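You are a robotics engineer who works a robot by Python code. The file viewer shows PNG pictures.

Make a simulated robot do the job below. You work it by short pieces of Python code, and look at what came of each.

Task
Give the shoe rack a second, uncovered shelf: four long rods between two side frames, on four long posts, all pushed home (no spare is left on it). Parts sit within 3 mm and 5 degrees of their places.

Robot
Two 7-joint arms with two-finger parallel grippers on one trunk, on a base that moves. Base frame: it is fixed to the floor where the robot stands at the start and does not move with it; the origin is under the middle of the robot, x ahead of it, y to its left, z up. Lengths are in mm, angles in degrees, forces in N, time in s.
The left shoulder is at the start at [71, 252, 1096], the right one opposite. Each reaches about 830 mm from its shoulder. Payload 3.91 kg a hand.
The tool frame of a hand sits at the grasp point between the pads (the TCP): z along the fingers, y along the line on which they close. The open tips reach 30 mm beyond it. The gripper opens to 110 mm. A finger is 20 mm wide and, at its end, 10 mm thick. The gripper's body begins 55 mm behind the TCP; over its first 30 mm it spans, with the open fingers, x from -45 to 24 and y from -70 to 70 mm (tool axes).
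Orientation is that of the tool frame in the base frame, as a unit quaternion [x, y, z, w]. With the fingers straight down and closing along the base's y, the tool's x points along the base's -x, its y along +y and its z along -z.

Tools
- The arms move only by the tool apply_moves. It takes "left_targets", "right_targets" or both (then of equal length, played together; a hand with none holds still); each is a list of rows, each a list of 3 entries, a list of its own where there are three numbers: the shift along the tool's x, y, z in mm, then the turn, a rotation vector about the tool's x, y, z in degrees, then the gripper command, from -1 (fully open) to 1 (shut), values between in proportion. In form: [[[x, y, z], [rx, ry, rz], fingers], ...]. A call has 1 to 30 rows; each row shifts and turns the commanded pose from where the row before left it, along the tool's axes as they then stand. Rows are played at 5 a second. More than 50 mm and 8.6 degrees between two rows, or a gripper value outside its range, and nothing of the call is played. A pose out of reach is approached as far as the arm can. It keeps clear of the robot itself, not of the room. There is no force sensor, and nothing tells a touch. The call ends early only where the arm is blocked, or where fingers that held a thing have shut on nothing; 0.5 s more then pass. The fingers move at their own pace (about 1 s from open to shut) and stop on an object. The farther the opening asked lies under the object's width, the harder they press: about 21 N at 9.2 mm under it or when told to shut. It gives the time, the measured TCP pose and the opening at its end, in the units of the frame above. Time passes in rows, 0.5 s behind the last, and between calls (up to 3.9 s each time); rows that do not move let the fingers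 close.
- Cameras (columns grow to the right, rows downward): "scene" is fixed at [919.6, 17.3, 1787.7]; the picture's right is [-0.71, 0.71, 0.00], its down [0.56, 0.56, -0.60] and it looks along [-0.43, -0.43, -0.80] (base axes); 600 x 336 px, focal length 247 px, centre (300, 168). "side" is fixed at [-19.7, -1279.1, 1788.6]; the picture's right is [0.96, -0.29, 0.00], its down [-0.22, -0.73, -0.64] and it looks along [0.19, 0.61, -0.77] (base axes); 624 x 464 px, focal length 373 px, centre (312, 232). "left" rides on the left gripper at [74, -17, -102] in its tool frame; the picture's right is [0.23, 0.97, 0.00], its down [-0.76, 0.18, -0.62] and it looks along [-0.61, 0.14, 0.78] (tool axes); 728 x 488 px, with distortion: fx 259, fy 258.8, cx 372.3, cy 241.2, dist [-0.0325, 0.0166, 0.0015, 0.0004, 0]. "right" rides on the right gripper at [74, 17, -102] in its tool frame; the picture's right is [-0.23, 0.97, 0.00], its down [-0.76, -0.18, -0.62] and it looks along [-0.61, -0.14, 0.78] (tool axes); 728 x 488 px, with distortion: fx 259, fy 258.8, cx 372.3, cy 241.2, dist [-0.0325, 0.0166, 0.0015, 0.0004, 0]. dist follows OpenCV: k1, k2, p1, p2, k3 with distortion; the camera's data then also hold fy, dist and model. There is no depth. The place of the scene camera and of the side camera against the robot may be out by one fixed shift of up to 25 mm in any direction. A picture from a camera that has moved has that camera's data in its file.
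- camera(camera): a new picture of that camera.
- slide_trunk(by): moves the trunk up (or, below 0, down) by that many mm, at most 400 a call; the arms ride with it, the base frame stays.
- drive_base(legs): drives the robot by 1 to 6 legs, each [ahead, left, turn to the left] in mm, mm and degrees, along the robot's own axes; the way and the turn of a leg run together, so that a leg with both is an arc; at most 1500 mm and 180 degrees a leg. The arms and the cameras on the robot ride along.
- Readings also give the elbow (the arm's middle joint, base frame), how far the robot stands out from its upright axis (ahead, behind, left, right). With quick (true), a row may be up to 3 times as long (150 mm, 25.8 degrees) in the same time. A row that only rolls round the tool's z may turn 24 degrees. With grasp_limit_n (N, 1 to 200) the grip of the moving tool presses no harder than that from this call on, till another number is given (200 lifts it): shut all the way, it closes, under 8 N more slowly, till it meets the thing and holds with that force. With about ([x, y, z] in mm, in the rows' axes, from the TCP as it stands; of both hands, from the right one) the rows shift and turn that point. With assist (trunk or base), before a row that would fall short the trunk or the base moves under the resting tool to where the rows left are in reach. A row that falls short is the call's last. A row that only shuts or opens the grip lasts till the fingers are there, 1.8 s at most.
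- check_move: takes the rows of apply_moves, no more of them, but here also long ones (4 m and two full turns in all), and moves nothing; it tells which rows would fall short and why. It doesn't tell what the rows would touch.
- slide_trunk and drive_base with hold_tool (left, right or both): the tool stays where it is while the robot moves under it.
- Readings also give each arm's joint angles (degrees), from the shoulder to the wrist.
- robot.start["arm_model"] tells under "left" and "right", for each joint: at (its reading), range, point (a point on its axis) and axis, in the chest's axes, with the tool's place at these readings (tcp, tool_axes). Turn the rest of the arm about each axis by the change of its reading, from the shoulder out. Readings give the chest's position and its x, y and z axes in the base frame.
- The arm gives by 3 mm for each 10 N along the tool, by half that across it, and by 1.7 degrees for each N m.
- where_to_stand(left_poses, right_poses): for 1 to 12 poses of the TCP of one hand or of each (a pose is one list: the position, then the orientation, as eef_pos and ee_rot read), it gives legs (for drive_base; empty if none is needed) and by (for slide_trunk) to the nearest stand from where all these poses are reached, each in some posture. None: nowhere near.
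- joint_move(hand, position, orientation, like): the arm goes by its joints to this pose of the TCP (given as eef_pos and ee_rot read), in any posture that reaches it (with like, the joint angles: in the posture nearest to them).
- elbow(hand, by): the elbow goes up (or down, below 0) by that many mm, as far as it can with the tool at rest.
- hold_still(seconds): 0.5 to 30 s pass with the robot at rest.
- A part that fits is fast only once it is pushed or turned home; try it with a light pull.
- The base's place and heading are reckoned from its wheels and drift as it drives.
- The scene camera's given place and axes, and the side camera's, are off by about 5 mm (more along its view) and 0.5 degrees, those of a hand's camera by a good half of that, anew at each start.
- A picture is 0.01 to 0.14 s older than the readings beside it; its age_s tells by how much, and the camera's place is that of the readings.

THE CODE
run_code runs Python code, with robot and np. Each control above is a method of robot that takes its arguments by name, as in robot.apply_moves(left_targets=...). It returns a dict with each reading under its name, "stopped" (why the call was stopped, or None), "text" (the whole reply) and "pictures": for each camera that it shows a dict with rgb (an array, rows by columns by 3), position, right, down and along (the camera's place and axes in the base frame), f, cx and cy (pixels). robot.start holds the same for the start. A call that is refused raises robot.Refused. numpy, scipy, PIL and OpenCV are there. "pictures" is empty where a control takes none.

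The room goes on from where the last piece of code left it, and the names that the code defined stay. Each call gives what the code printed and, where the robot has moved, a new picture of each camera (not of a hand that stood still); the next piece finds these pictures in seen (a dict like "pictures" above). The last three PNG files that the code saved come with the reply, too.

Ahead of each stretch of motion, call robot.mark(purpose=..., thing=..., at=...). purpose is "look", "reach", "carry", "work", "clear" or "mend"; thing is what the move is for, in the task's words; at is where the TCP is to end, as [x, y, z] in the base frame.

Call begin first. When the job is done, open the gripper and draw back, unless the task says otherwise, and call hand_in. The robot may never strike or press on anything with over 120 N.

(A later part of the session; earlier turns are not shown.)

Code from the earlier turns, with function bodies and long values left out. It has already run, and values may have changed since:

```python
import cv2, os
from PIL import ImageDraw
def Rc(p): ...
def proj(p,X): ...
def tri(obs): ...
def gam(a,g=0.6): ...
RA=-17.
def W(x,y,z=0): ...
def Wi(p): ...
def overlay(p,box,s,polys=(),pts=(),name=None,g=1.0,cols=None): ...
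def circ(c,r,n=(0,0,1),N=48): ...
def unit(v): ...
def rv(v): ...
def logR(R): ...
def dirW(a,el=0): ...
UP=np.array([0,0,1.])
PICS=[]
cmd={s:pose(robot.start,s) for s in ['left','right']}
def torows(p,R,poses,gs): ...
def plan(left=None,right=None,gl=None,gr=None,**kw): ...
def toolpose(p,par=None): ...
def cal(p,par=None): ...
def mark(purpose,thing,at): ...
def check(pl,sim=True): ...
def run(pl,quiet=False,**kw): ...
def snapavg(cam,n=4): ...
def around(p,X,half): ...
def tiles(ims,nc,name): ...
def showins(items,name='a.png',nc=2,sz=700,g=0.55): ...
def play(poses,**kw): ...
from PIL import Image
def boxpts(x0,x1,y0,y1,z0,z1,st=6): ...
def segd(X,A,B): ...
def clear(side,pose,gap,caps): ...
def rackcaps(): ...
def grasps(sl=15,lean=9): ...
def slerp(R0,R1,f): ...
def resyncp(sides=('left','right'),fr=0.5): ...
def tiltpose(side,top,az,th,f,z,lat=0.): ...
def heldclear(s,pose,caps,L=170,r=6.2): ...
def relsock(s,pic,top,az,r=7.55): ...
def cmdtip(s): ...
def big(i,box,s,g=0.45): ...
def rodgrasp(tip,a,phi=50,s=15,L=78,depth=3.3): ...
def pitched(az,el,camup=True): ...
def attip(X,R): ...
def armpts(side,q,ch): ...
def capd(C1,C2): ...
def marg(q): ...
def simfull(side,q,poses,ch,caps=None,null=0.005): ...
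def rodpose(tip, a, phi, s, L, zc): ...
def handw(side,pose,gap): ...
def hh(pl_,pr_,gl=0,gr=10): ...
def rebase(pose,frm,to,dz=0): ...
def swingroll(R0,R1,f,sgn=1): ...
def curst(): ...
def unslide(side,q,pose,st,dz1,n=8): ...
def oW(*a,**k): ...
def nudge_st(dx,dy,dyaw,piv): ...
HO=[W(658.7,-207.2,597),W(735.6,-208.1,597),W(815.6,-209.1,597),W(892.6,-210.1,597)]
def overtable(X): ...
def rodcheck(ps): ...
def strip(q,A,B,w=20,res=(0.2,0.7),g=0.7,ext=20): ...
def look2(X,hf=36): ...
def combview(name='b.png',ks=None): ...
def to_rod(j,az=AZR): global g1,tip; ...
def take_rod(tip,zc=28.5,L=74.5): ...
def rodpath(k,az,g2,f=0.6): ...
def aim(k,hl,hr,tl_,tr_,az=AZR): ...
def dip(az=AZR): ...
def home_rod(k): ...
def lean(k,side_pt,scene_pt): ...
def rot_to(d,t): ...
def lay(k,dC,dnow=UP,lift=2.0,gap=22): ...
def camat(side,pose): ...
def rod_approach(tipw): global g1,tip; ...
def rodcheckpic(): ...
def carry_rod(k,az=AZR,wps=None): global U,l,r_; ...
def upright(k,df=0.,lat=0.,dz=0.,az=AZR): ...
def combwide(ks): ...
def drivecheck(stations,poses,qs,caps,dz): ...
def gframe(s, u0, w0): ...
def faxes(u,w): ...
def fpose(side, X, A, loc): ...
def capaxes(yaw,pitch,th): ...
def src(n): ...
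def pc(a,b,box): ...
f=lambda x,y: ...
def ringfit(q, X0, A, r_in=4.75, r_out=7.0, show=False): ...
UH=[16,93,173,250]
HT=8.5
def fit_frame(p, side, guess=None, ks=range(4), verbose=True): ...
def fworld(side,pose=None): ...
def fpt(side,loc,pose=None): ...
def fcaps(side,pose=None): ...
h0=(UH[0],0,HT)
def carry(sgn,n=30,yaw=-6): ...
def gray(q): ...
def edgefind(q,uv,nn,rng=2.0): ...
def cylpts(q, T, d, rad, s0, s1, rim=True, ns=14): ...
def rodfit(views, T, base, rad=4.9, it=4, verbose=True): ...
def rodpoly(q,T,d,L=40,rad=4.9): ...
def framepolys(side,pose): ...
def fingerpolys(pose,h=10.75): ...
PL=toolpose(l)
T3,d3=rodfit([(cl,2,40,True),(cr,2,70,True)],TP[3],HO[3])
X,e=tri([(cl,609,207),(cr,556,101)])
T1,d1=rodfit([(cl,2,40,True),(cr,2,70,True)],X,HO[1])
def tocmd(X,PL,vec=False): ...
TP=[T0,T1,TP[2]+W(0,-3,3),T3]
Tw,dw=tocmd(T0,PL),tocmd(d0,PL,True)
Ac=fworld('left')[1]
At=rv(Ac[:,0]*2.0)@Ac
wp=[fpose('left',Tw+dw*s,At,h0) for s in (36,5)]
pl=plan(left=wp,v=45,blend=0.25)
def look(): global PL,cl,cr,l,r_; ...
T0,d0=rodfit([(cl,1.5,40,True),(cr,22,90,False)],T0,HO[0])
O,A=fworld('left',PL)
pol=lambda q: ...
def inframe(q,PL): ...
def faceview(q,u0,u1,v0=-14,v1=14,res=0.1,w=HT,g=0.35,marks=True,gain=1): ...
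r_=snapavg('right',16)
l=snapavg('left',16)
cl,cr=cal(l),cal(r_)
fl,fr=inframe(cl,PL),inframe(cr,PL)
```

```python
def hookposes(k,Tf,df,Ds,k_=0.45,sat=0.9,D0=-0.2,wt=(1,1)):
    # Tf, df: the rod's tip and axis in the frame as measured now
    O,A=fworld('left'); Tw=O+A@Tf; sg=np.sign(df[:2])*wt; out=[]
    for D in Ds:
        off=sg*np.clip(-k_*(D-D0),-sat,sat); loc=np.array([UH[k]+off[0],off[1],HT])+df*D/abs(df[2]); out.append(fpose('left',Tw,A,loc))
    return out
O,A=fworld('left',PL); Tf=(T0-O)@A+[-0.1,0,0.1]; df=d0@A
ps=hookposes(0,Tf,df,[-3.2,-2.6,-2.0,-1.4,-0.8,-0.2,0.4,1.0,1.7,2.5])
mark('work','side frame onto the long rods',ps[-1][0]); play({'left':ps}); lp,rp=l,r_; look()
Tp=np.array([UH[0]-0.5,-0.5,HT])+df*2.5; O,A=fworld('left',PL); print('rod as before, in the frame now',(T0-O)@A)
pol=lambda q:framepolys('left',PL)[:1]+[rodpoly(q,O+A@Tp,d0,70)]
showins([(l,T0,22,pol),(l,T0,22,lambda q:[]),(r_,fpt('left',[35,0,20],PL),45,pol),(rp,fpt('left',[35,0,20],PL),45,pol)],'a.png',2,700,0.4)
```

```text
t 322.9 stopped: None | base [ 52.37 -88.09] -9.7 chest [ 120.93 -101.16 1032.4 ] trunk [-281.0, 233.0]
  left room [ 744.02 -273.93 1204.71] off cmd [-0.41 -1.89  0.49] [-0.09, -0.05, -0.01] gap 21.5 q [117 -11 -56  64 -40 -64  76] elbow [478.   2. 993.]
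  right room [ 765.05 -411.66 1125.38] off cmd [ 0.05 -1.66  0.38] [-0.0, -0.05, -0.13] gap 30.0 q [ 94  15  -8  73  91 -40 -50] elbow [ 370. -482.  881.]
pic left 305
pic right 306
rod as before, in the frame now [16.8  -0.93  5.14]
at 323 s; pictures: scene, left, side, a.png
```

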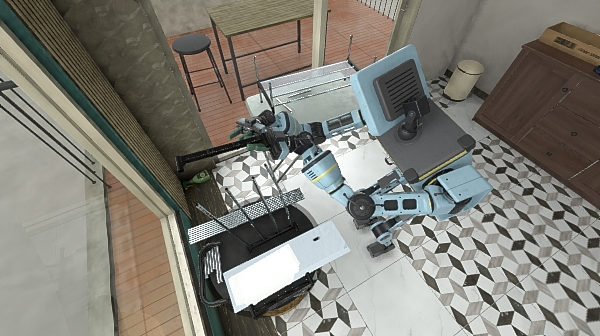

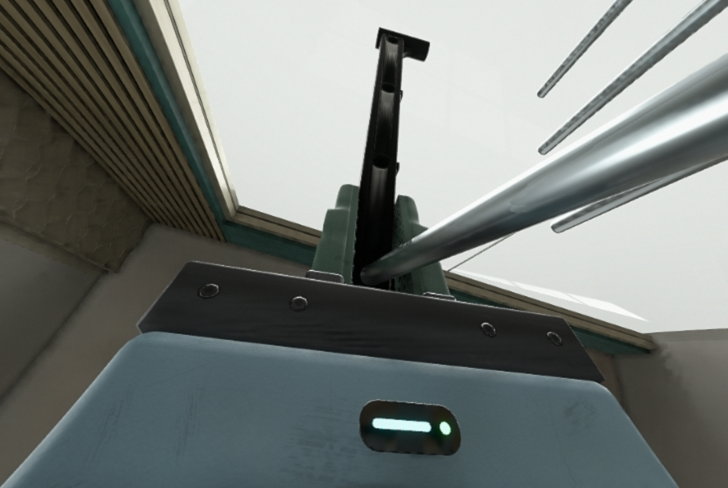

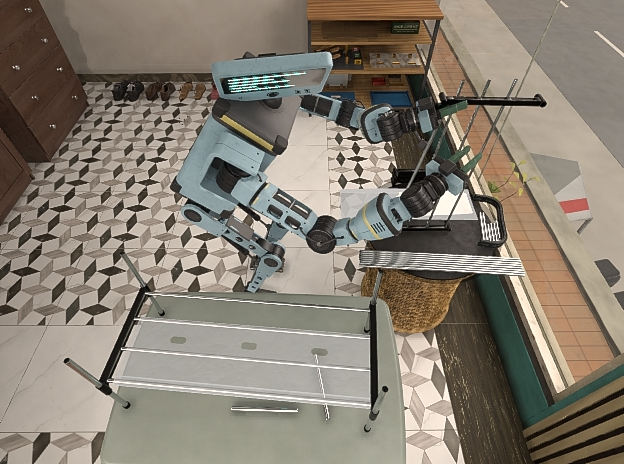

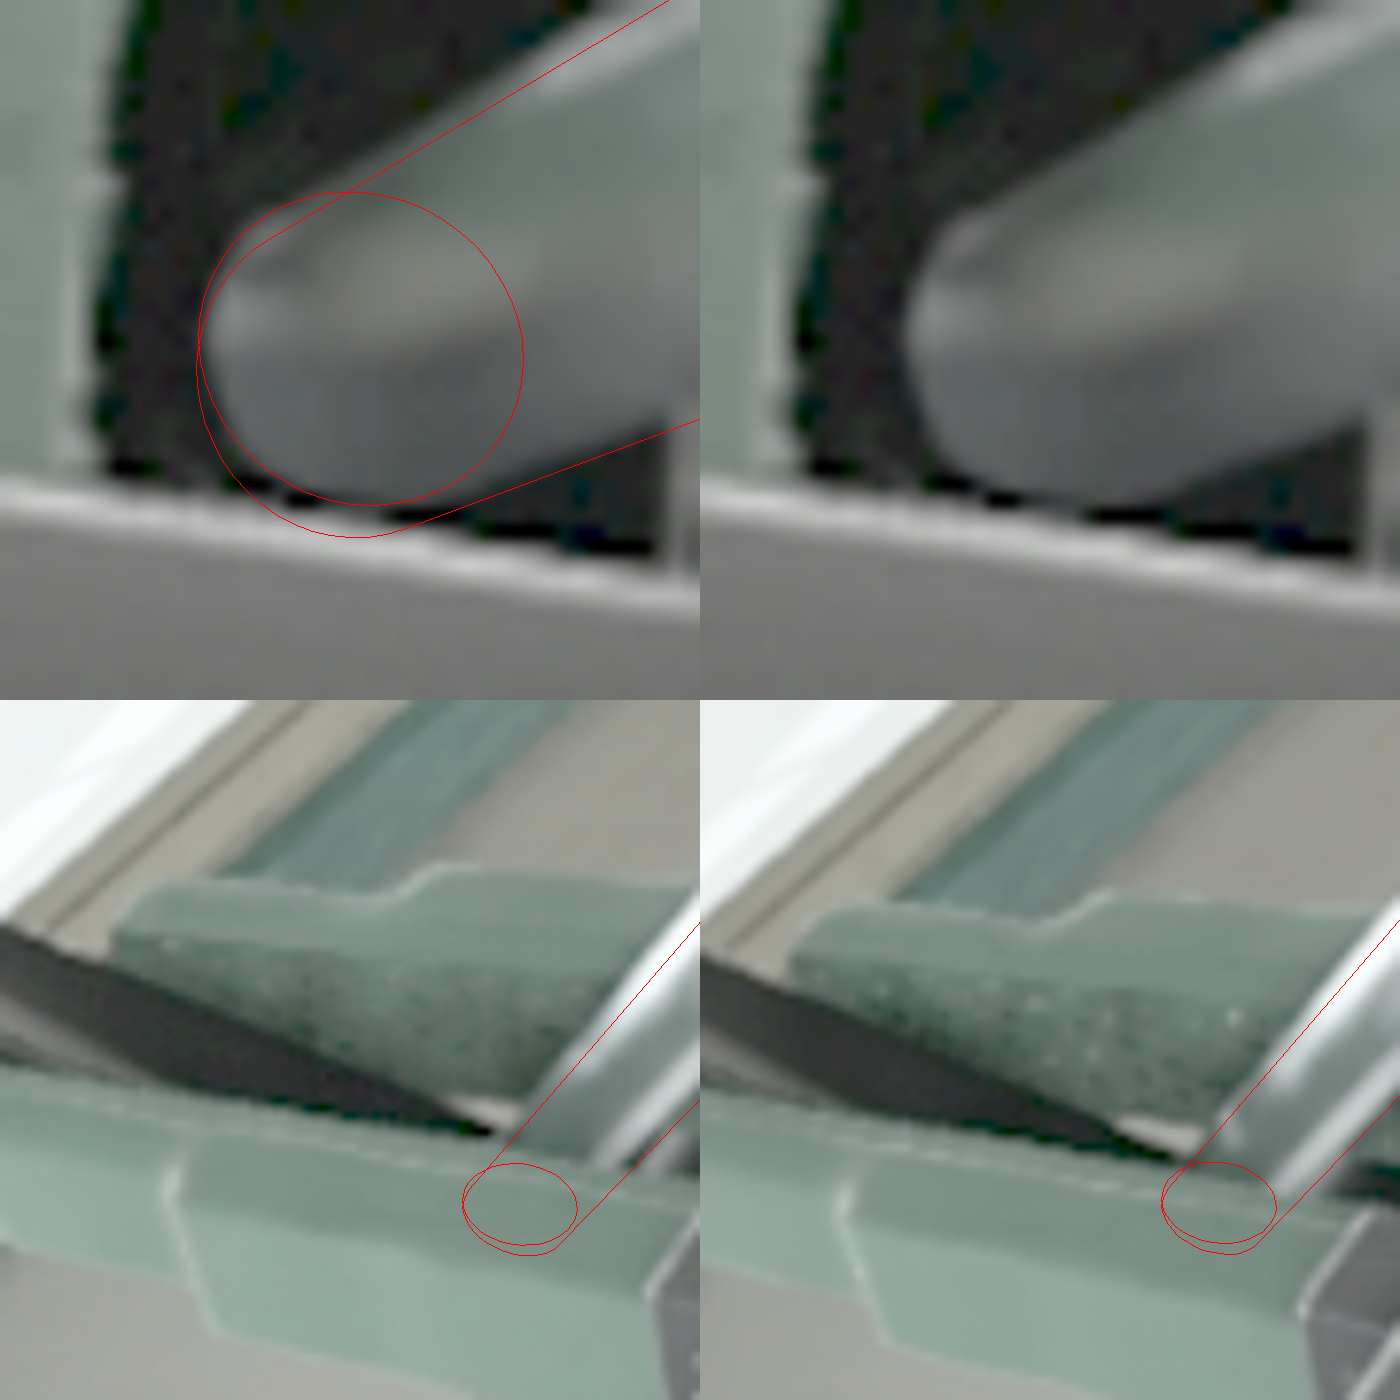

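```python
for k in (1,2,3): TP[k],_=rodfit([(cl,2,[0,25,50,50][k],True),(cr,2,70,True)],TP[k],HO[k])
TP[0]=T0; PV=[h-UP*6 for h in HO]; RL=[np.linalg.norm(TP[k]-PV[k]) for k in range(4)]; print(np.round(RL,1))
def rodstate(pose,caught):
    # for each rod: offset at the face (u,v), depth D, tilt against the hole (u,v)
    O,A=fworld('left',pose); out=[]
    for k in range(4):
        H=O+A@[UH[k],0,HT]; d=unit(H-PV[k]) if k in caught else unit(TP[k]-PV[k]); T=PV[k]+d*RL[k]; Tf=(T-H)@A; df=d@A
        out.append([Tf[0],Tf[1],-Tf[2],*np.degrees(np.arctan(df[:2]/-df[2])),*Wi(T-HO[k])[:2]])
    return np.array(out)
def ypt(pose):
    A=fworld('left',pose)[1]; u=A[:,0]; yaw=np.degrees(np.arctan2(u[1],u[0]))-RA; pt=np.degrees(np.arcsin(u[2])); A0=capaxes(yaw,pt,0); return yaw,pt,-logR(A@A0.T)@u
print(ypt(PL)); print(rodstate(PL,[0]))
def pose0(xy,D,yaw,pt,th):
    X=W(*xy,0); X[2]=PV[0][2]+np.sqrt((RL[0]-D)**2-((X-PV[0])[:2]**2).sum()); return fpose('left',X,capaxes(yaw,pt,th),h0)
yaw=15; e=Wi(TP[1]-dirW(yaw)*76.8)[:2]; s=Wi(fpt('left',h0,PL))[:2]; y0,p0,t0=ypt(PL)
path=[]
for f in np.linspace(0,1,17)[1:]:
    g=np.clip((f-0.06)/0.94,0,1); g=g*g*(3-2*g); h=min(1,f*6)
    path.append(pose0(s+(e-s)*g+[-3*np.sin(np.pi*g),0],3.2+1.5*h,y0+(yaw-y0)*g,p0+(5.5-p0)*min(1,g*1.3),t0+(12.5-t0)*g))
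FB=np.vstack([boxpts(8,258,-11,11,-8.5,8.5,1.5),boxpts(257.5,274.5,-36,15,-8.5,8.5,1.5),boxpts(238,258,-30,-11,-6,6,1.5)])
def tipgap(pose,k):
    X=fpt('left',FB,pose); d=unit(TP[k]-PV[k]); a=(X-TP[k])@d; rr=np.linalg.norm(X-TP[k]-np.outer(a,d),axis=1)-5
    return float(np.where((a<0)&(rr<0),np.maximum(a,rr),np.hypot(a.clip(0),rr.clip(0))).min())
for p in path:
    H=fpt('left',h0,p); d=unit(H-PV[0]); print(rodstate(p,[0])[0,2:],[round(tipgap(p,k),1) for k in (1,2,3)],np.array(clear('left',p,21.4,[(PV[0],H-d*6,5)])),np.array(clear('left',p,21.4,[(PV[1],TP[1],5)])))
print(rodstate(path[-1],[0]))
```

```text
tip [ 799.43 -146.64 1208.6 ] moved [ 0.55  0.44 -1.12] base [ 1.21 -0.24] bias [-0.01 -1.2 ] med 0.07
tip [ 880.1  -144.76 1211.29] moved [0.21 1.25 1.19] base [-0.47 -5.07] bias [-1.01 -0.98] med 0.04
tip [ 966.72 -136.   1209.33] moved [ 0.64 -0.42 -0.33] base [-0.63 -0.5 ] bias [-0.88 -0.92] med 0.05
[627.2 624.  627.1 627.3]
(np.float64(-6.028943635100131), np.float64(2.024674487720427), np.float64(5.07520451104783))
[[   0.47    0.55    3.16    8.49    9.88   63.46  -58.97]
 [ -15.21 -131.05    9.03    7.06   -1.43   61.99   64.01]
 [ -15.13 -141.37    9.81    7.34   -1.49   65.4    64.55]
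 [  -7.04 -159.54    6.43    8.14   -2.48   75.18   74.18]]
[  3.67   8.49   9.88  63.51 -59.01] [114.7, 125.0, 119.1] [1.2 9.6] [103.1  97. ]
[  4.22   8.51   9.89  63.45 -57.63] [113.0, 122.9, 116.5] [1.2 9.6] [101.7  96.5]
[  4.58   8.56   9.9   63.19 -53.83] [108.4, 117.3, 109.5] [1.2 9.5] [98.1 95.3]
[  4.58   8.64   9.9   62.74 -47.97] [101.5, 108.7, 99.0] [1.1 9.5] [92.9 93.9]
[  4.58   8.79   9.9   62.21 -40.44] [92.4, 97.6, 85.4] [1.1 9.3] [84.8 92.3]
[  4.57   9.01   9.89  61.69 -31.63] [81.5, 84.3, 69.6] [1.1 9.1] [75.4 90.9]
[  4.57   9.31   9.87  61.3  -21.89] [69.4, 69.6, 52.3] [1.1 8.9] [65.2 89.8]
[  4.57   9.72   9.85  61.13 -11.61] [56.5, 53.9, 34.5] [1.1 8.5] [54.9 89.2]
[ 4.56 10.23  9.83 61.25 -1.15] [43.4, 38.3, 19.3] [1.1 8.1] [44.9 89. ]
[ 4.55 10.82  9.82 61.64  9.11] [30.6, 23.7, 15.6] [1.1 7.5] [36.1 88.9]
[ 4.54 11.44  9.82 62.25 18.82] [18.9, 13.1, 19.7] [1.1 7. ] [29.2 87.9]
[ 4.54 11.81  9.83 62.96 27.59] [9.2, 10.9, 22.5] [1.1 6.7] [25.2 84.3]
[ 4.53 12.06  9.86 63.65 35.05] [5.1, 12.4, 24.5] [1.2 6.4] [23.6 79.5]
[ 4.53 12.28  9.89 64.22 40.84] [5.2, 13.6, 26.3] [1.2 6.3] [22.3 75.8]
[ 4.52 12.43  9.91 64.6  44.59] [5.7, 14.4, 28.2] [1.2 6.1] [22.1 73.5]
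[ 4.52 12.49  9.92 64.73 45.92] [5.9, 14.8, 29.1] [1.2 6.1] [22.2 72.7]
[[  1.     0.79   4.52  12.49   9.92  64.73  45.92]
 [ -0.55  -1.58  -7.12  12.65   8.19  61.99  64.01]
 [ -2.24  15.99 -15.97  12.93   8.24  65.4   64.55]
 [  6.11  27.41 -28.93  14.01   7.58  75.18  74.18]]
at 323 s; pictures: none, as the robot has not moved
```

```python
path=[]
e=Wi(TP[1]+W(0,1.2,0)-dirW(yaw)*77.2)[:2]
for f in np.linspace(0,1,17)[1:]:
    g=np.clip((f-0.06)/0.94,0,1); g=g*g*(3-2*g); h=min(1,f*6)
    path.append(pose0(s+(e-s)*g+[-3*np.sin(np.pi*g),0],3.2+1.5*h,y0+(yaw-y0)*g,p0+(4.7-p0)*min(1,g*1.3),t0+(12.3-t0)*g))
print(min(tipgap(p,k) for p in path for k in (1,2,3)))
def cmdposes(ps,PL):
    # poses planned from the measured pose PL -> commands, keeping the present offset
    Q=cmd['left'][1]@PL[1].T; d=cmd['left'][0]-PL[0]; return [(p+d,Q@R) for p,R in ps]
ps=cmdposes(path,PL); pl={'left':(ps,torows(*cmd['left'],ps,[1]*len(ps)))}; assert check(pl); 
mark('work','side frame onto the long rods',ps[-1][0]); run(pl); look()
print(rodstate(PL,[0]))
Image.fromarray(gam(l['rgb'],0.6)).resize((1456,976),Image.BICUBIC).save('a.png')
Image.fromarray(gam(r_['rgb'],0.6)).resize((1456,976),Image.BICUBIC).save('b.png')
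```

```text
4.052876257362368
   sim left 5 [ 743. -243. 1205.] q [116.  -9. -56.  68. -43. -70.  75.] err 0.0 elbow [485.  14. 988.]
   sim left 10 [ 743. -189. 1206.] q [115.  -6. -55.  71. -48. -78.  75.] err 0.0 elbow [491.  31. 981.]
   sim left 15 [ 745. -160. 1205.] q [114.  -4. -55.  72. -51. -82.  74.] err 0.0 elbow [494.  40. 978.]
check: 16 rows; every row is in reach
t 326.5 stopped: None | base [ 52.37 -88.09] -9.7 chest [ 120.93 -101.16 1032.5 ] trunk [-281.0, 233.0]
  left room [ 745.37 -161.75 1205.26] off cmd [ 0.31 -1.72  0.55] [0.27, 0.03, 0.07] gap 21.5 q [115  -4 -56  71 -50 -83  75] elbow [494.  38. 982.]
  right room [ 765.08 -411.72 1125.5 ] off cmd [ 0.08 -1.72  0.5 ] [-0.0, -0.05, -0.13] gap 30.0 q [ 94  15  -8  73  91 -40 -50] elbow [ 370. -482.  881.]
pic left 307
pic right 308
[[  0.88   0.7    4.25  11.71   9.36  65.    46.48]
 [ -0.9   -0.71  -6.43  11.84   7.68  61.99  64.01]
 [ -2.58  17.33 -14.08  12.13   7.73  65.4   64.55]
 [  5.87  29.29 -25.82  13.21   7.08  75.18  74.18]]
at 326 s; pictures: scene, left, side, a.png, b.png
```

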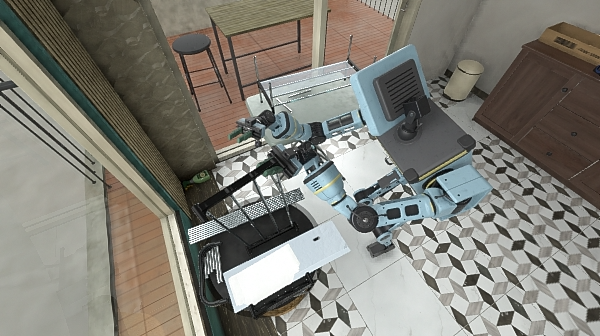

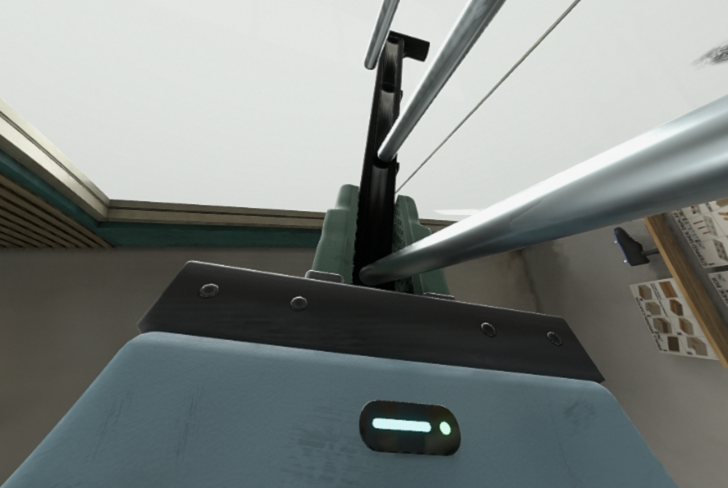

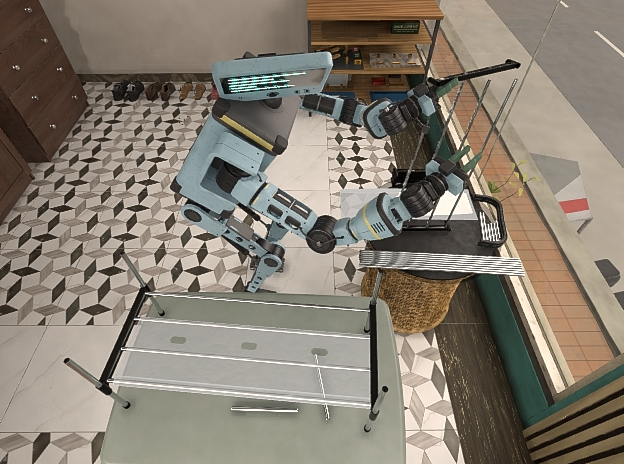

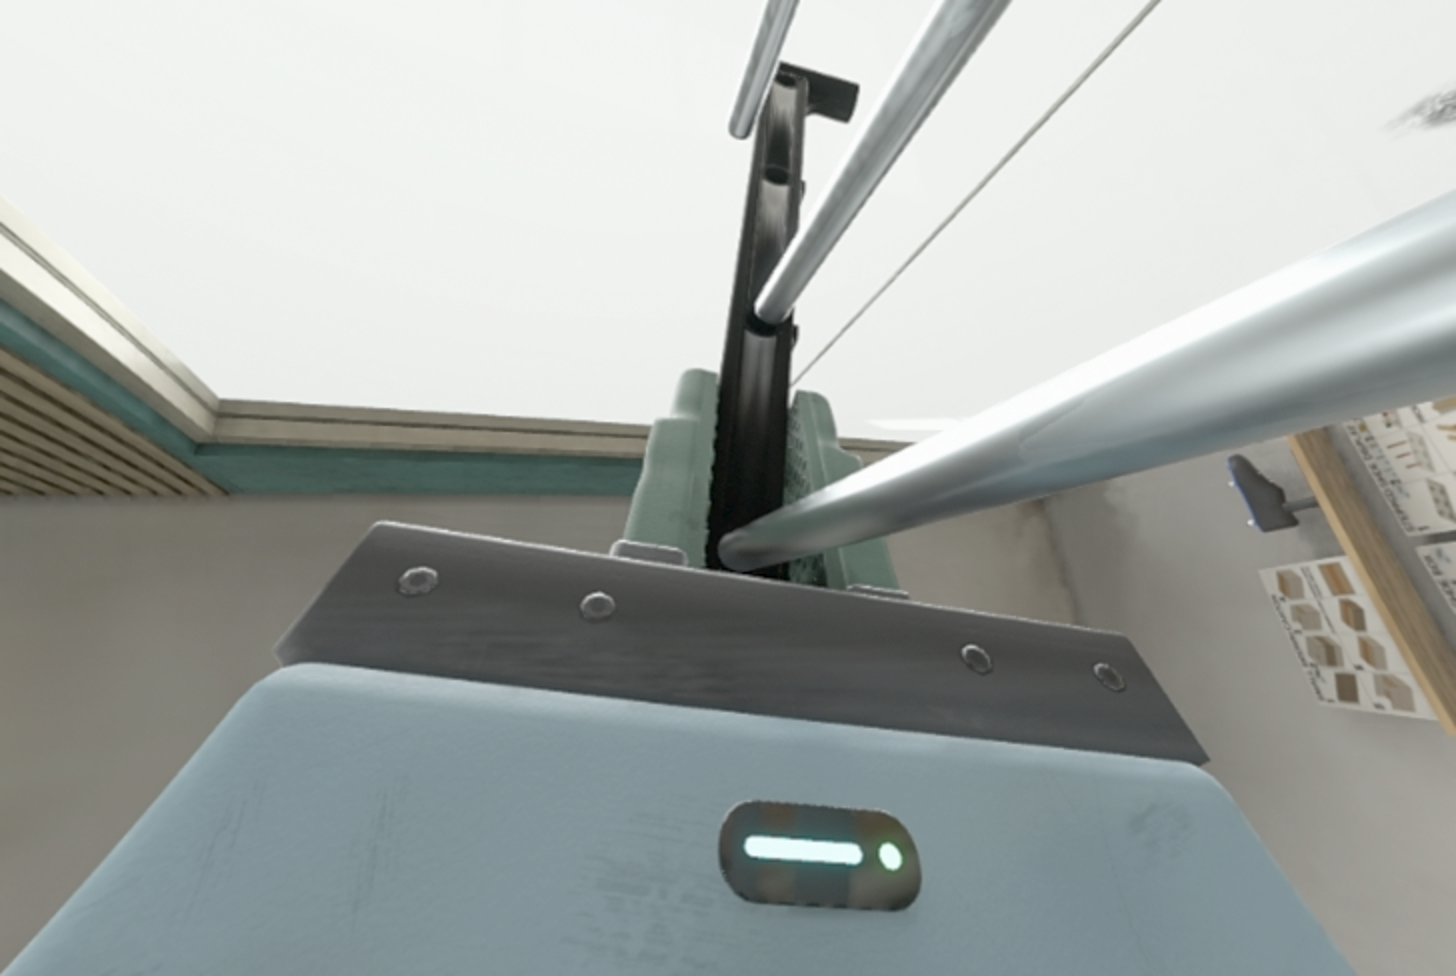

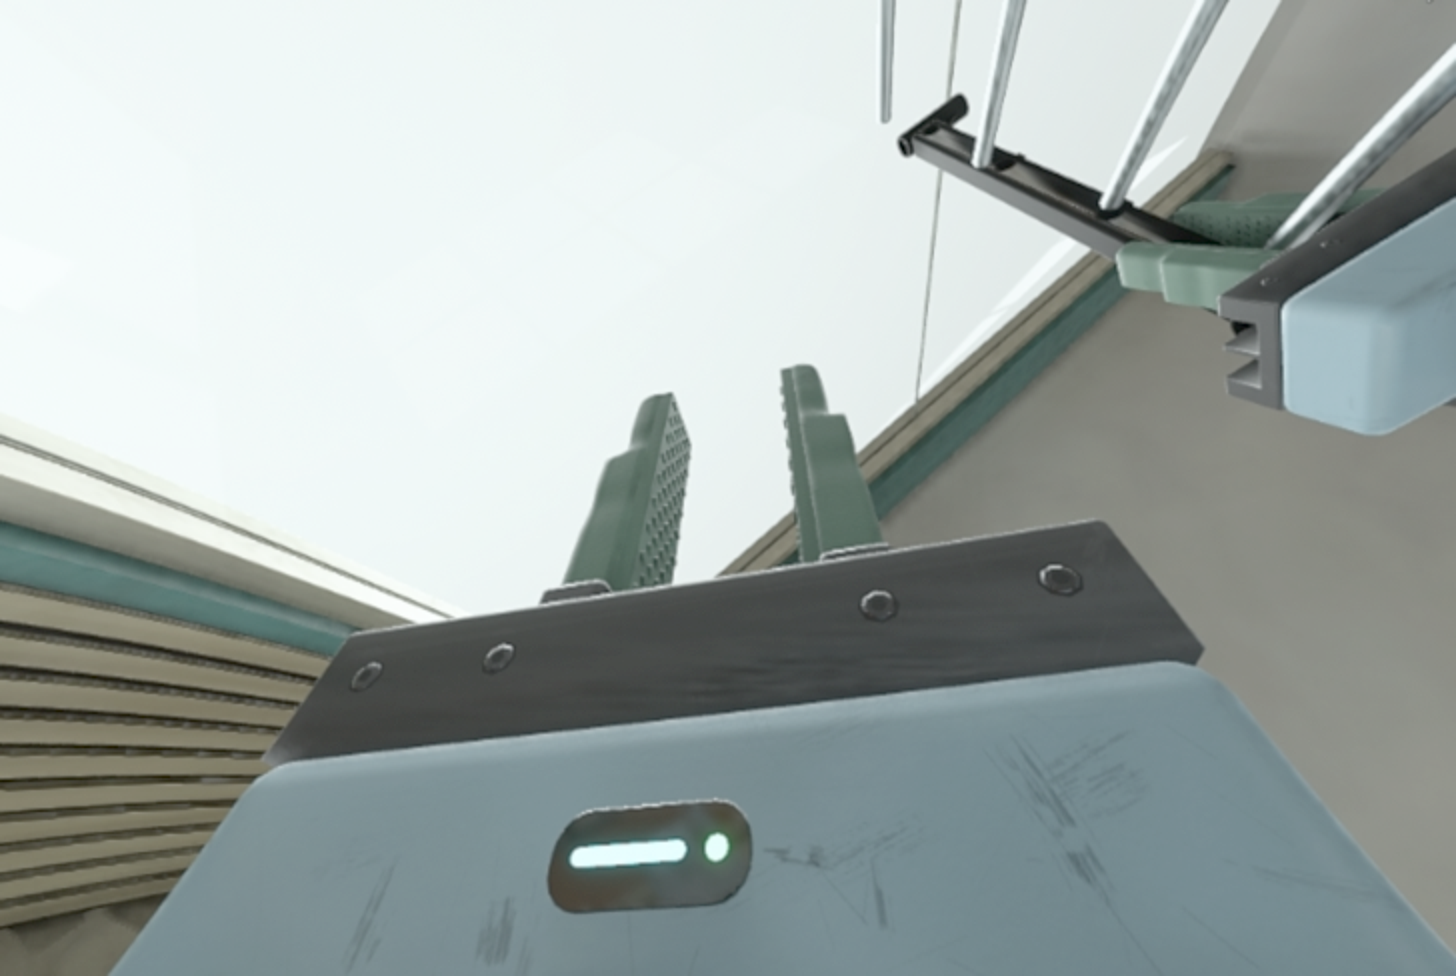

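```python
r_=snapavg('right',12); l=snapavg('left',12); cl,cr=cal(l),cal(r_)
T1,d1=rodfit([(cl,1.5,14,True),(cr,1.5,12,True)],TP[1]+UP,HO[1]); O,A=fworld('left',PL); print('tip1 in frame',(T1-O)@A,d1@A)
T2,d2=rodfit([(cl,1.5,30,True),(cr,1.5,22,True)],TP[2],HO[2])
H=fpt('left',h0,PL); d0=unit(H-PV[0])
pol=lambda q:framepolys('left',PL)+fingerpolys(PL)+[rodpoly(q,T1,d1),rodpoly(q,T2,d2),rodpoly(q,H,d0,80),fpt('left',[[8,10,-HT],[258,10,-HT]],PL)]
showins([(l,T1,16,pol),(r_,T1,16,pol),(r_,fpt('left',[45,0,15],PL),55,pol),(r_,fpt('left',[220,0,8],PL),40,pol)],'a.png',2,750,0.45)
```

```text
pic right 309
pic left 310
tip [ 800.46 -145.44 1212.08] moved [1.03 1.19 2.48] base [0.29 0.23] bias [-0.19 -1.16] med 0.11
tip1 in frame [93.68 -0.87 11.45] [ 0.21  0.13 -0.97]
tip [ 883.63 -143.13 1213.39] moved [3.53 1.63 2.1 ] base [-0.56  1.15] bias [-0.4   0.07] med 0.08
at 326 s; pictures: a.png
```

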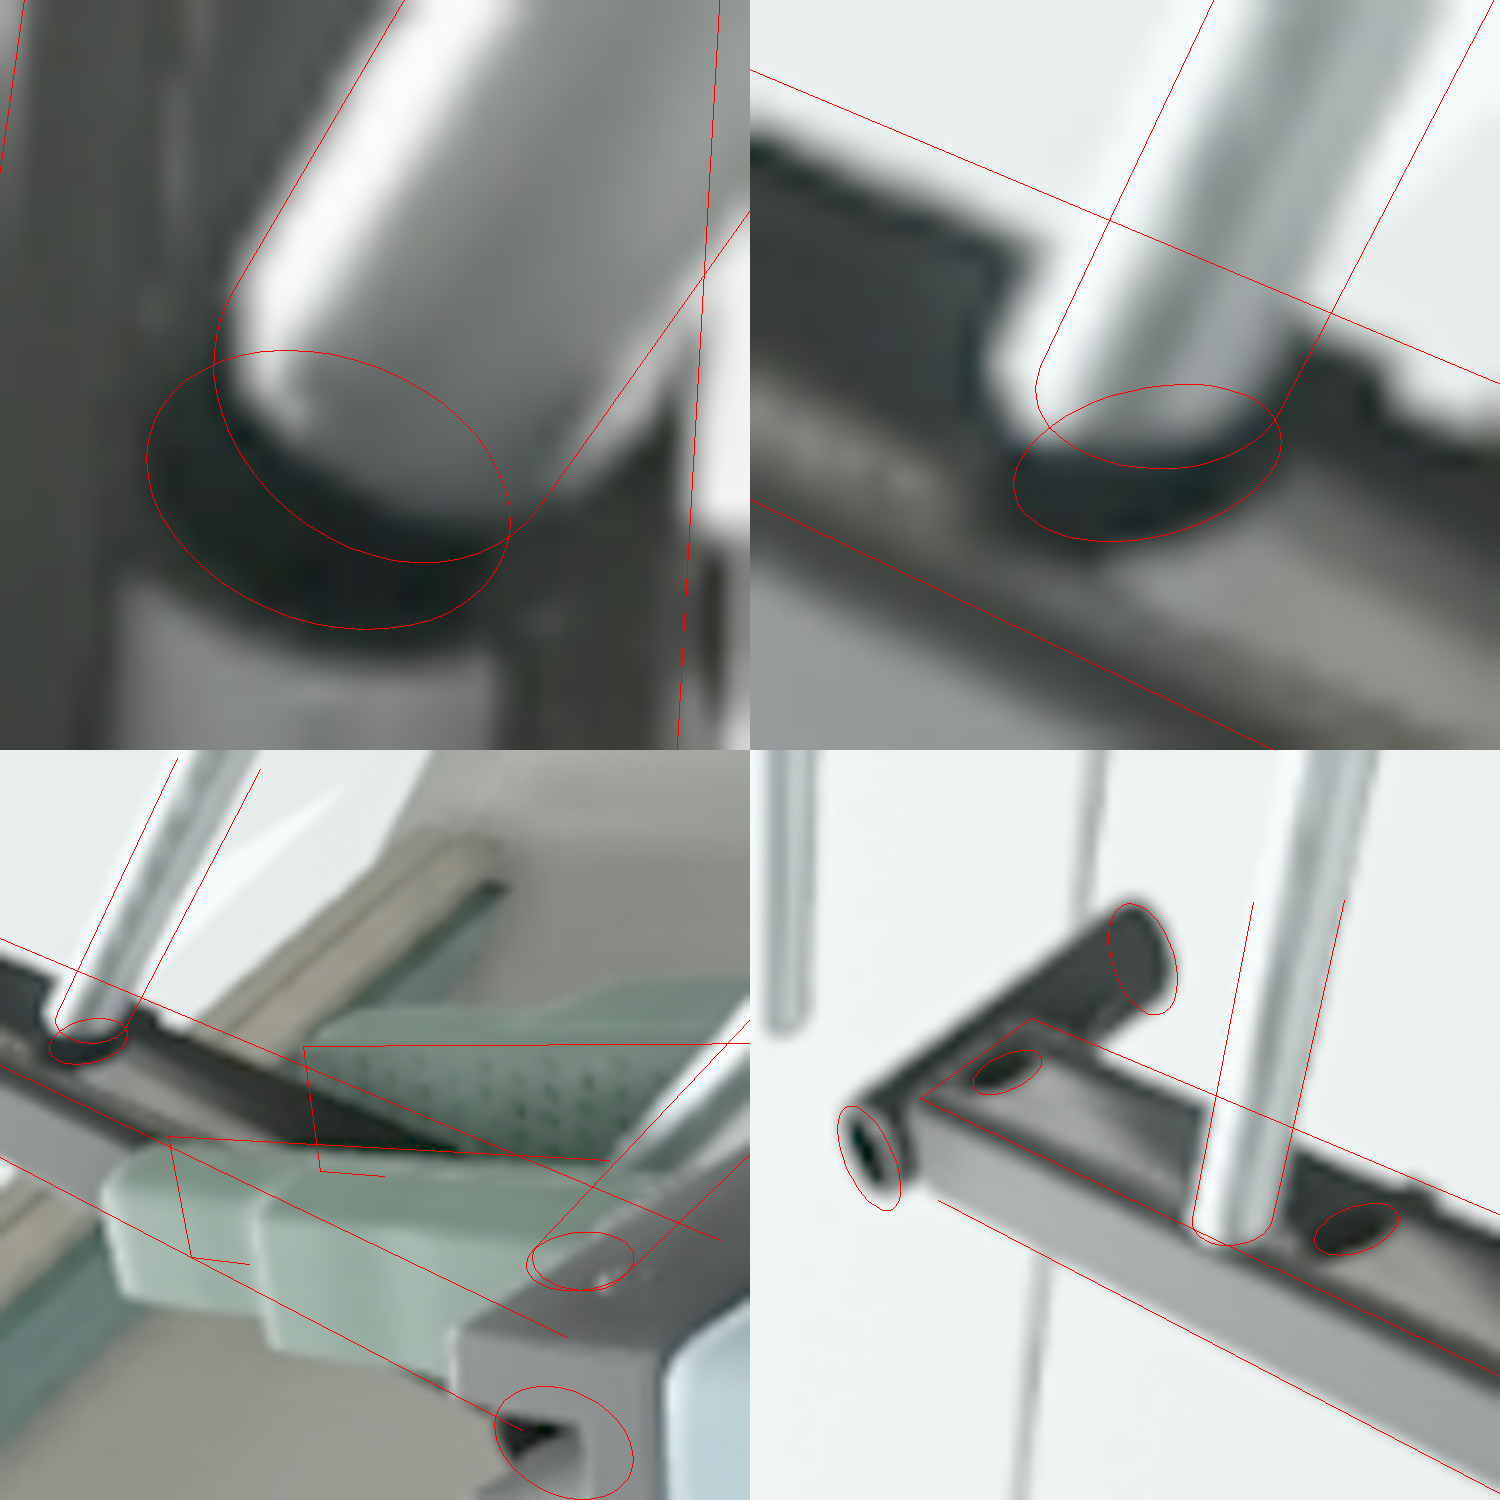

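```python
def shq(q,du,dv):
    q=dict(q); q['cx']=q['cx']+du; q['cy']=q['cy']+dv; return q
def lin(q):
    p=PICS[q['id']]
    if 'ln' not in p: p['ln']=((gray(q).mean(2)/255)**2.2).astype(np.float32)
    return p['ln']
def silh(q,X,N,rng=3.0):
    # offset (px, outward) of the dark-to-sky edge near the points X with tangents N; outward = toward the brighter side
    uv=proj(q,X); tg=proj(q,X+0.1*N)-uv; nn=np.c_[tg[:,1],-tg[:,0]]; nn/=np.linalg.norm(nn,axis=1)[:,None]; t=np.arange(-rng,rng+.01,0.1)
    Pn=(uv[:,None]+t[None,:,None]*nn[:,None]).astype(np.float32); I=cv2.remap(lin(q),Pn[...,0],Pn[...,1],cv2.INTER_LINEAR); m=np.median(I,0)
    if m[0]>m[-1]: m=m[::-1]; nn=-nn
    h=(m.min()+m.max())/2; i=np.where(m<h)[0][-1]; return round(float(t[i]+0.1*(h-m[i])/(m[min(i+1,len(m)-1)]-m[i]+1e-9)),2),np.round(nn.mean(0),2)
def barsil(q,u0,u1):
    # q in frame coordinates; the bar as a box with rounded edges
    out=[]; c=q['position'][1:]; n=unit(np.array([c[1],-c[0]])); us=np.linspace(u0,u1,15)
    for sg in (1,-1):
        e=np.sign(sg*n)*[10-1.5,HT-1.5]+1.5*sg*n; out.append(silh(q,np.c_[us,np.full(15,e[0]),np.full(15,e[1])],np.array([1.,0,0])))
    return out
def slvsil(q,u=266):
    c=q['position']-[u,0,0]; n=unit(np.array([c[2],0,-c[0]])); vs=np.linspace(-33,-27,7)
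    return [silh(q,np.array([u,0,0])+sg*8.4*n+np.outer(vs,[0,1,0]),np.array([0,1.,0])) for sg in (1,-1)]
fl,fr=inframe(cl,PL),inframe(cr,PL)
print('right bar',barsil(fr,108,160),barsil(fr,215,236),'sleeve',slvsil(fr))
print('left sleeve',slvsil(fl),slvsil(inframe(cal(304),toolpose(PICS[304]))),slvsil(inframe(cal(295),toolpose(PICS[295]))))
fr0=inframe(cal(303),toolpose(PICS[304])); print('earlier right bar',barsil(fr0,115,160),barsil(fr0,190,236),'sleeve',slvsil(fr0))
a=proj(cl,T1)[0]+[1.07,-1.37]; b=proj(cr,T1)[0]+[-0.45,-0.85]
for sh in [(0,0),(-0.6,0.3),(-0.3,0.4)]:
    X,e=tri([(fl,*a),(shq(fr,*sh),*b)]); df=d1@A; print(sh,X,e,'at face',X+df*(X[2]-HT)/abs(df[2]))
```

```text
right bar [(0.71, array([-0.46,  0.89])), (-0.32, array([ 0.39, -0.92]))] [(0.42, array([-0.46,  0.89])), (-0.01, array([ 0.39, -0.92]))] sleeve [(1.07, array([-0.59, -0.81])), (-0.6, array([0.59, 0.81]))]
left sleeve [(0.94, array([ 0.29, -0.96])), (-0.14, array([-0.28,  0.96]))] [(0.94, array([ 0.29, -0.96])), (-0.38, array([-0.28,  0.96]))] [(0.56, array([ 0.29, -0.96])), (70783.02, array([-0.28,  0.96]))]
earlier right bar [(0.47, array([-0.43,  0.9 ])), (0.32, array([ 0.38, -0.92]))] [(0.16, array([-0.43,  0.9 ])), (0.39, array([ 0.38, -0.93]))] sleeve [(0.94, array([-0.69, -0.72])), (-0.58, array([0.7 , 0.72]))]
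(0, 0) [94.91 -1.44 11.59] [0.0, 0.0] at face [95.56 -1.02  8.5 ]
(-0.6, 0.3) [94.11 -1.31 12.34] [0.0, 0.0] at face [94.93 -0.8   8.5 ]
(-0.3, 0.4) [94.52 -1.39 12.11] [0.1, 0.1] at face [95.29 -0.9   8.5 ]
at 326 s; pictures: none, as the robot has not moved
```

```python
O,A=fworld('left',PL); TP[1]=O+A@np.array([94.15,-1.3,12.3]); TP[2]=T2+W(-1,-0.5,-1); TP[3]=TP[3]+W(0.5,0.5,1.5)
for k in (1,2,3): RL[k]=np.linalg.norm(TP[k]-PV[k])
print(np.round(RL,1),[Wi(t) for t in TP])
from scipy.optimize import brentq
def posek(k,off,D,yaw,th,j,Dj):
    d=unit(TP[k]-PV[k])
    def mk(pt):
        A=capaxes(yaw,pt,th); df=d@A; return fpose('left',TP[k],A,np.array([UH[k]+off[0],off[1],HT])+df*D/abs(df[2]))
    return mk(brentq(lambda pt:rodstate(mk(pt),range(k))[j,2]-Dj,-8,12))
y0,p0,t0=ypt(PL); print(rodstate(PL,[0]))
Ds=[-3.2,-2.6,-2.0,-1.4,-0.8,-0.2,0.4,1.0,1.7,2.4,3.0]; path=[]
for D in Ds:
    o_=np.clip(-0.45*(D+0.2),-0.8,0.9); p=posek(1,(o_,o_),D,y0,t0,0,np.interp(D,[-3.2,-1.5,3],[4.2,4.2,6.3])); path.append(p)
    print(round(ypt(p)[1],1),rodstate(p,[0])[:2,2:6].ravel(),[round(tipgap(p,k),1) for k in (2,3)])
```

```text
[627.2 626.9 628.5 628.9] [array([ 724.94, -269.61, 1212.31]), array([ 800.92, -145.07, 1211.2 ]), array([ 882.63, -143.63, 1212.39]), array([ 967.22, -135.5 , 1210.83])]
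[[  0.88   0.7    4.25  11.71   9.36  65.    46.48]
 [  1.15  -1.3   -3.8   11.98   7.59  63.48  65.58]
 [  0.24  17.08 -13.13  12.36   7.7   67.93  65.68]
 [  6.61  29.25 -24.33  13.25   7.06  75.68  74.68]]
4.2 [ 4.2  11.23  9.21 65.48 -3.2  11.42  7.6  63.48] [11.3, 24.4]
3.7 [ 4.2  10.74  9.22 65.38 -2.6  10.95  7.61 63.48] [10.2, 22.9]
3.2 [ 4.2  10.29  9.24 65.38 -2.   10.5   7.62 63.48] [9.2, 21.5]
2.9 [ 4.25  9.94  9.27 65.63 -1.4  10.14  7.62 63.48] [8.2, 20.2]
2.7 [ 4.53  9.78  9.3  65.91 -0.8   9.95  7.62 63.48] [7.4, 19.3]
2.5 [ 4.81  9.62  9.33 66.2  -0.2   9.77  7.63 63.48] [6.5, 18.4]
2.3 [ 5.09  9.45  9.36 66.49  0.4   9.59  7.63 63.48] [5.8, 17.6]
2.1 [ 5.37  9.29  9.39 66.78  1.    9.41  7.63 63.48] [5.0, 16.7]
1.9 [ 5.69  9.08  9.42 67.05  1.7   9.18  7.63 63.48] [4.1, 15.8]
1.6 [ 6.02  8.78  9.42 67.    2.4   8.88  7.64 63.48] [3.5, 15.0]
1.4 [ 6.3   8.52  9.43 66.96  3.    8.63  7.64 63.48] [3.2, 14.5]
at 326 s; pictures: none, as the robot has not moved
```

```python
ps=cmdposes(path,PL); PL0=PL; play({'left':ps[:3]},quiet=True); lp,rp=l,r_
def look(n=10):
    global l,r_,cl,cr,PL,fl,fr
    l=snapavg('left',n); r_=snapavg('right',n); cl,cr=cal(l),cal(r_); PL=toolpose(l); fl,fr=inframe(cl,PL),inframe(cr,PL)
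look()
def rshift(fr,seg):
    b=barsil(fr,*seg); bf=barsil(fr,215,236); s=slvsil(fr); M=np.array([b[0][1],s[0][1]])
    far=np.linalg.solve(M,[(bf[0][0]-bf[1][0])/2,(s[0][0]-s[1][0])/2-0.48]); return far+b[0][1]*((b[0][0]-b[1][0])-(bf[0][0]-bf[1][0]))/2
sh=rshift(fr,(108,150)); print('right shift',sh,'before',rshift(inframe(cal(rp),PL0),(108,150)))
print('tips moved',[pc(rp,r_,bx) for bx in [(565,20,612,80),(488,5,515,50),(434,20,448,66)]])
print(rodstate(PL,[0]))
def showtip(k,Tf,df,sh,hf=13,g=0.8):
    ims=[]
    for q in (fl,shq(fr,*sh)):
        box=around(q,np.array([UH[k],0,HT+1.]),hf); ims.append(overlay(q,box,780/(2*hf),[circ(np.array([UH[k],0,HT]),5,UP),rodpoly(q,Tf,df)],g=g,cols=[(0,160,255),(255,0,0)]))
    tiles(ims,2,'a.png')
O,A=fworld('left',path[2]); Tf=(TP[1]-O)@A; df=unit(TP[1]-PV[1])@A; print(Tf); showtip(1,Tf,df,sh)
```

```text
pic left 311
pic right 312
right shift [-0.04 -0.46] before [-0.69  0.24]
tips moved [(0.984, array([ 0.3 , -0.14], dtype=float32)), (0.998, array([0.03, 0.94], dtype=float32)), (0.978, array([0.16, 0.04], dtype=float32))]
[[  0.48   0.46   2.75   9.97   9.52  64.83  48.19]
 [  0.69   0.62  -3.22  10.23   7.92  63.48  65.58]
 [ -0.11  19.49 -10.3   10.62   8.03  67.93  65.68]
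 [  6.48  32.17 -19.08  11.51   7.4   75.68  74.68]]
[93.44  0.54 10.5 ]
at 327 s; pictures: scene, side, a.png
```

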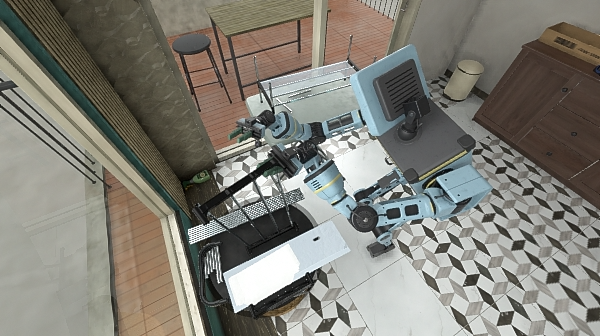

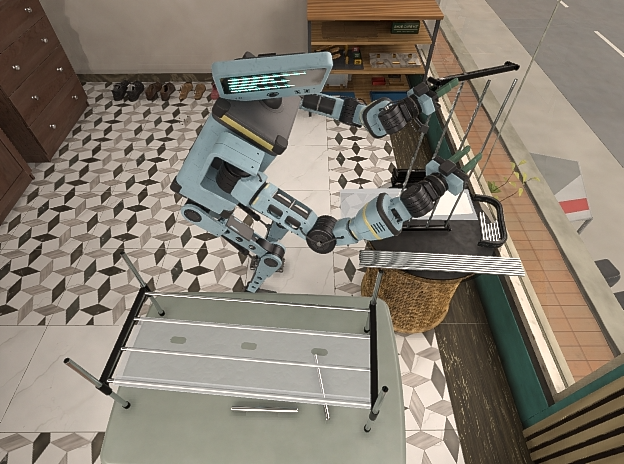

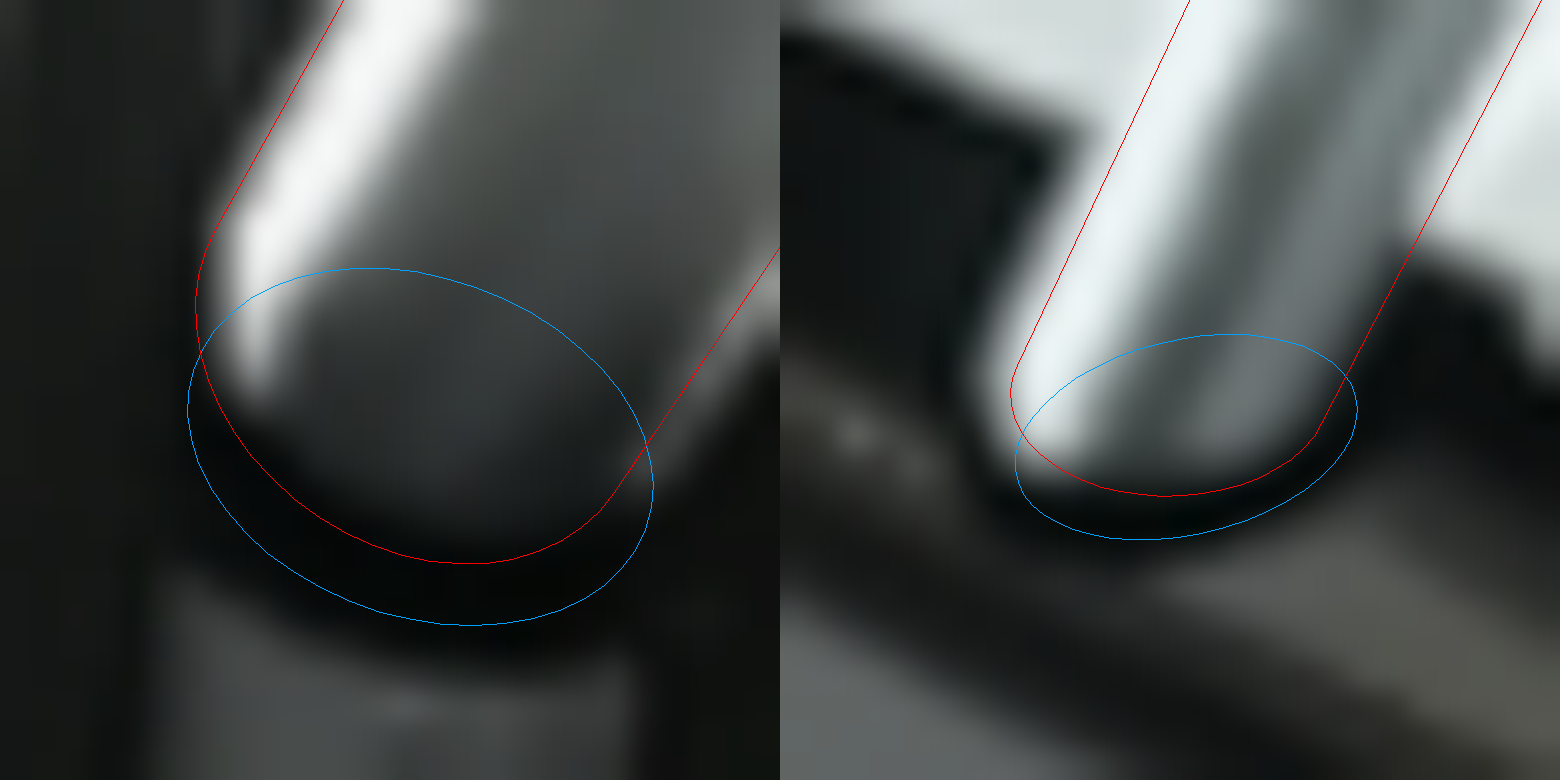

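```python
def settip(k,Tf,dl,dr,sh):
    q=shq(fr,*sh); X,e=tri([(fl,*(proj(fl,Tf)[0]+dl)),(q,*(proj(q,Tf)[0]+dr))]); df=unit(TP[k]-PV[k])@fworld('left',PL)[1]
    print('tip',X,e,'at face',X+df*(X[2]-HT)/abs(df[2])); return X
X=settip(1,Tf,(0.65,-0.5),(-0.15,-0.5),sh)
# the actual pose: as planned, shifted so that the tip stands where it is seen
A=fworld('left',path[2])[1]; PA=(path[2][0]-A@(X-Tf),path[2][1])
ps=cmdposes(path[2:],PA); play({'left':ps}); PA=path[-1]; lp,rp=l,r_; look()
sh=rshift(fr,(108,150)); print(sh); print(rodstate(PL,[0]))
O,A=fworld('left',PA); Tf=(TP[1]-O)@A; df=unit(TP[1]-PV[1])@A; print(Tf); showtip(1,Tf,df,sh,g=0.55)
print('frame in hand',slvsil(fl))
tiles([big(l['id'],(330,10,450,190),5,0.55),big(r_['id'],(420,10,620,190),5,0.55)],2,'b.png')
```

```text
tip [94.06  0.15 10.5 ] [0.0, 0.0] at face [94.42  0.43  8.5 ]
t 329.5 stopped: None | base [ 52.37 -88.09] -9.7 chest [ 120.83 -101.18 1032.5 ] trunk [-281.0, 233.0]
  left room [ 746.42 -161.   1202.53] off cmd [-0.67 -1.36  1.27] [0.07, -0.14, 0.08] gap 21.5 q [115  -5 -54  72 -48 -84  73] elbow [495.  38. 980.]
  right room [ 764.95 -411.67 1125.5 ] off cmd [-0.05 -1.67  0.5 ] [-0.09, -0.05, 0.02] gap 30.0 q [ 94  15  -8  73  91 -40 -50] elbow [ 370. -482.  881.]
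pic left 313
pic right 314
[ 0.12 -0.73]
[[ 0.82  0.91  5.4   8.64  9.58 66.62 47.29]
 [-0.34  0.22  1.79  8.76  7.87 63.48 65.58]
 [-1.08 19.51 -3.29  9.15  7.97 67.93 65.68]
 [ 5.63 32.63 -9.96 10.04  7.34 75.68 74.68]]
[92.66 -0.4   5.5 ]
frame in hand [(0.99, array([ 0.29, -0.96])), (-0.15, array([-0.28,  0.96]))]
at 330 s; pictures: scene, left, side, a.png, b.png
```

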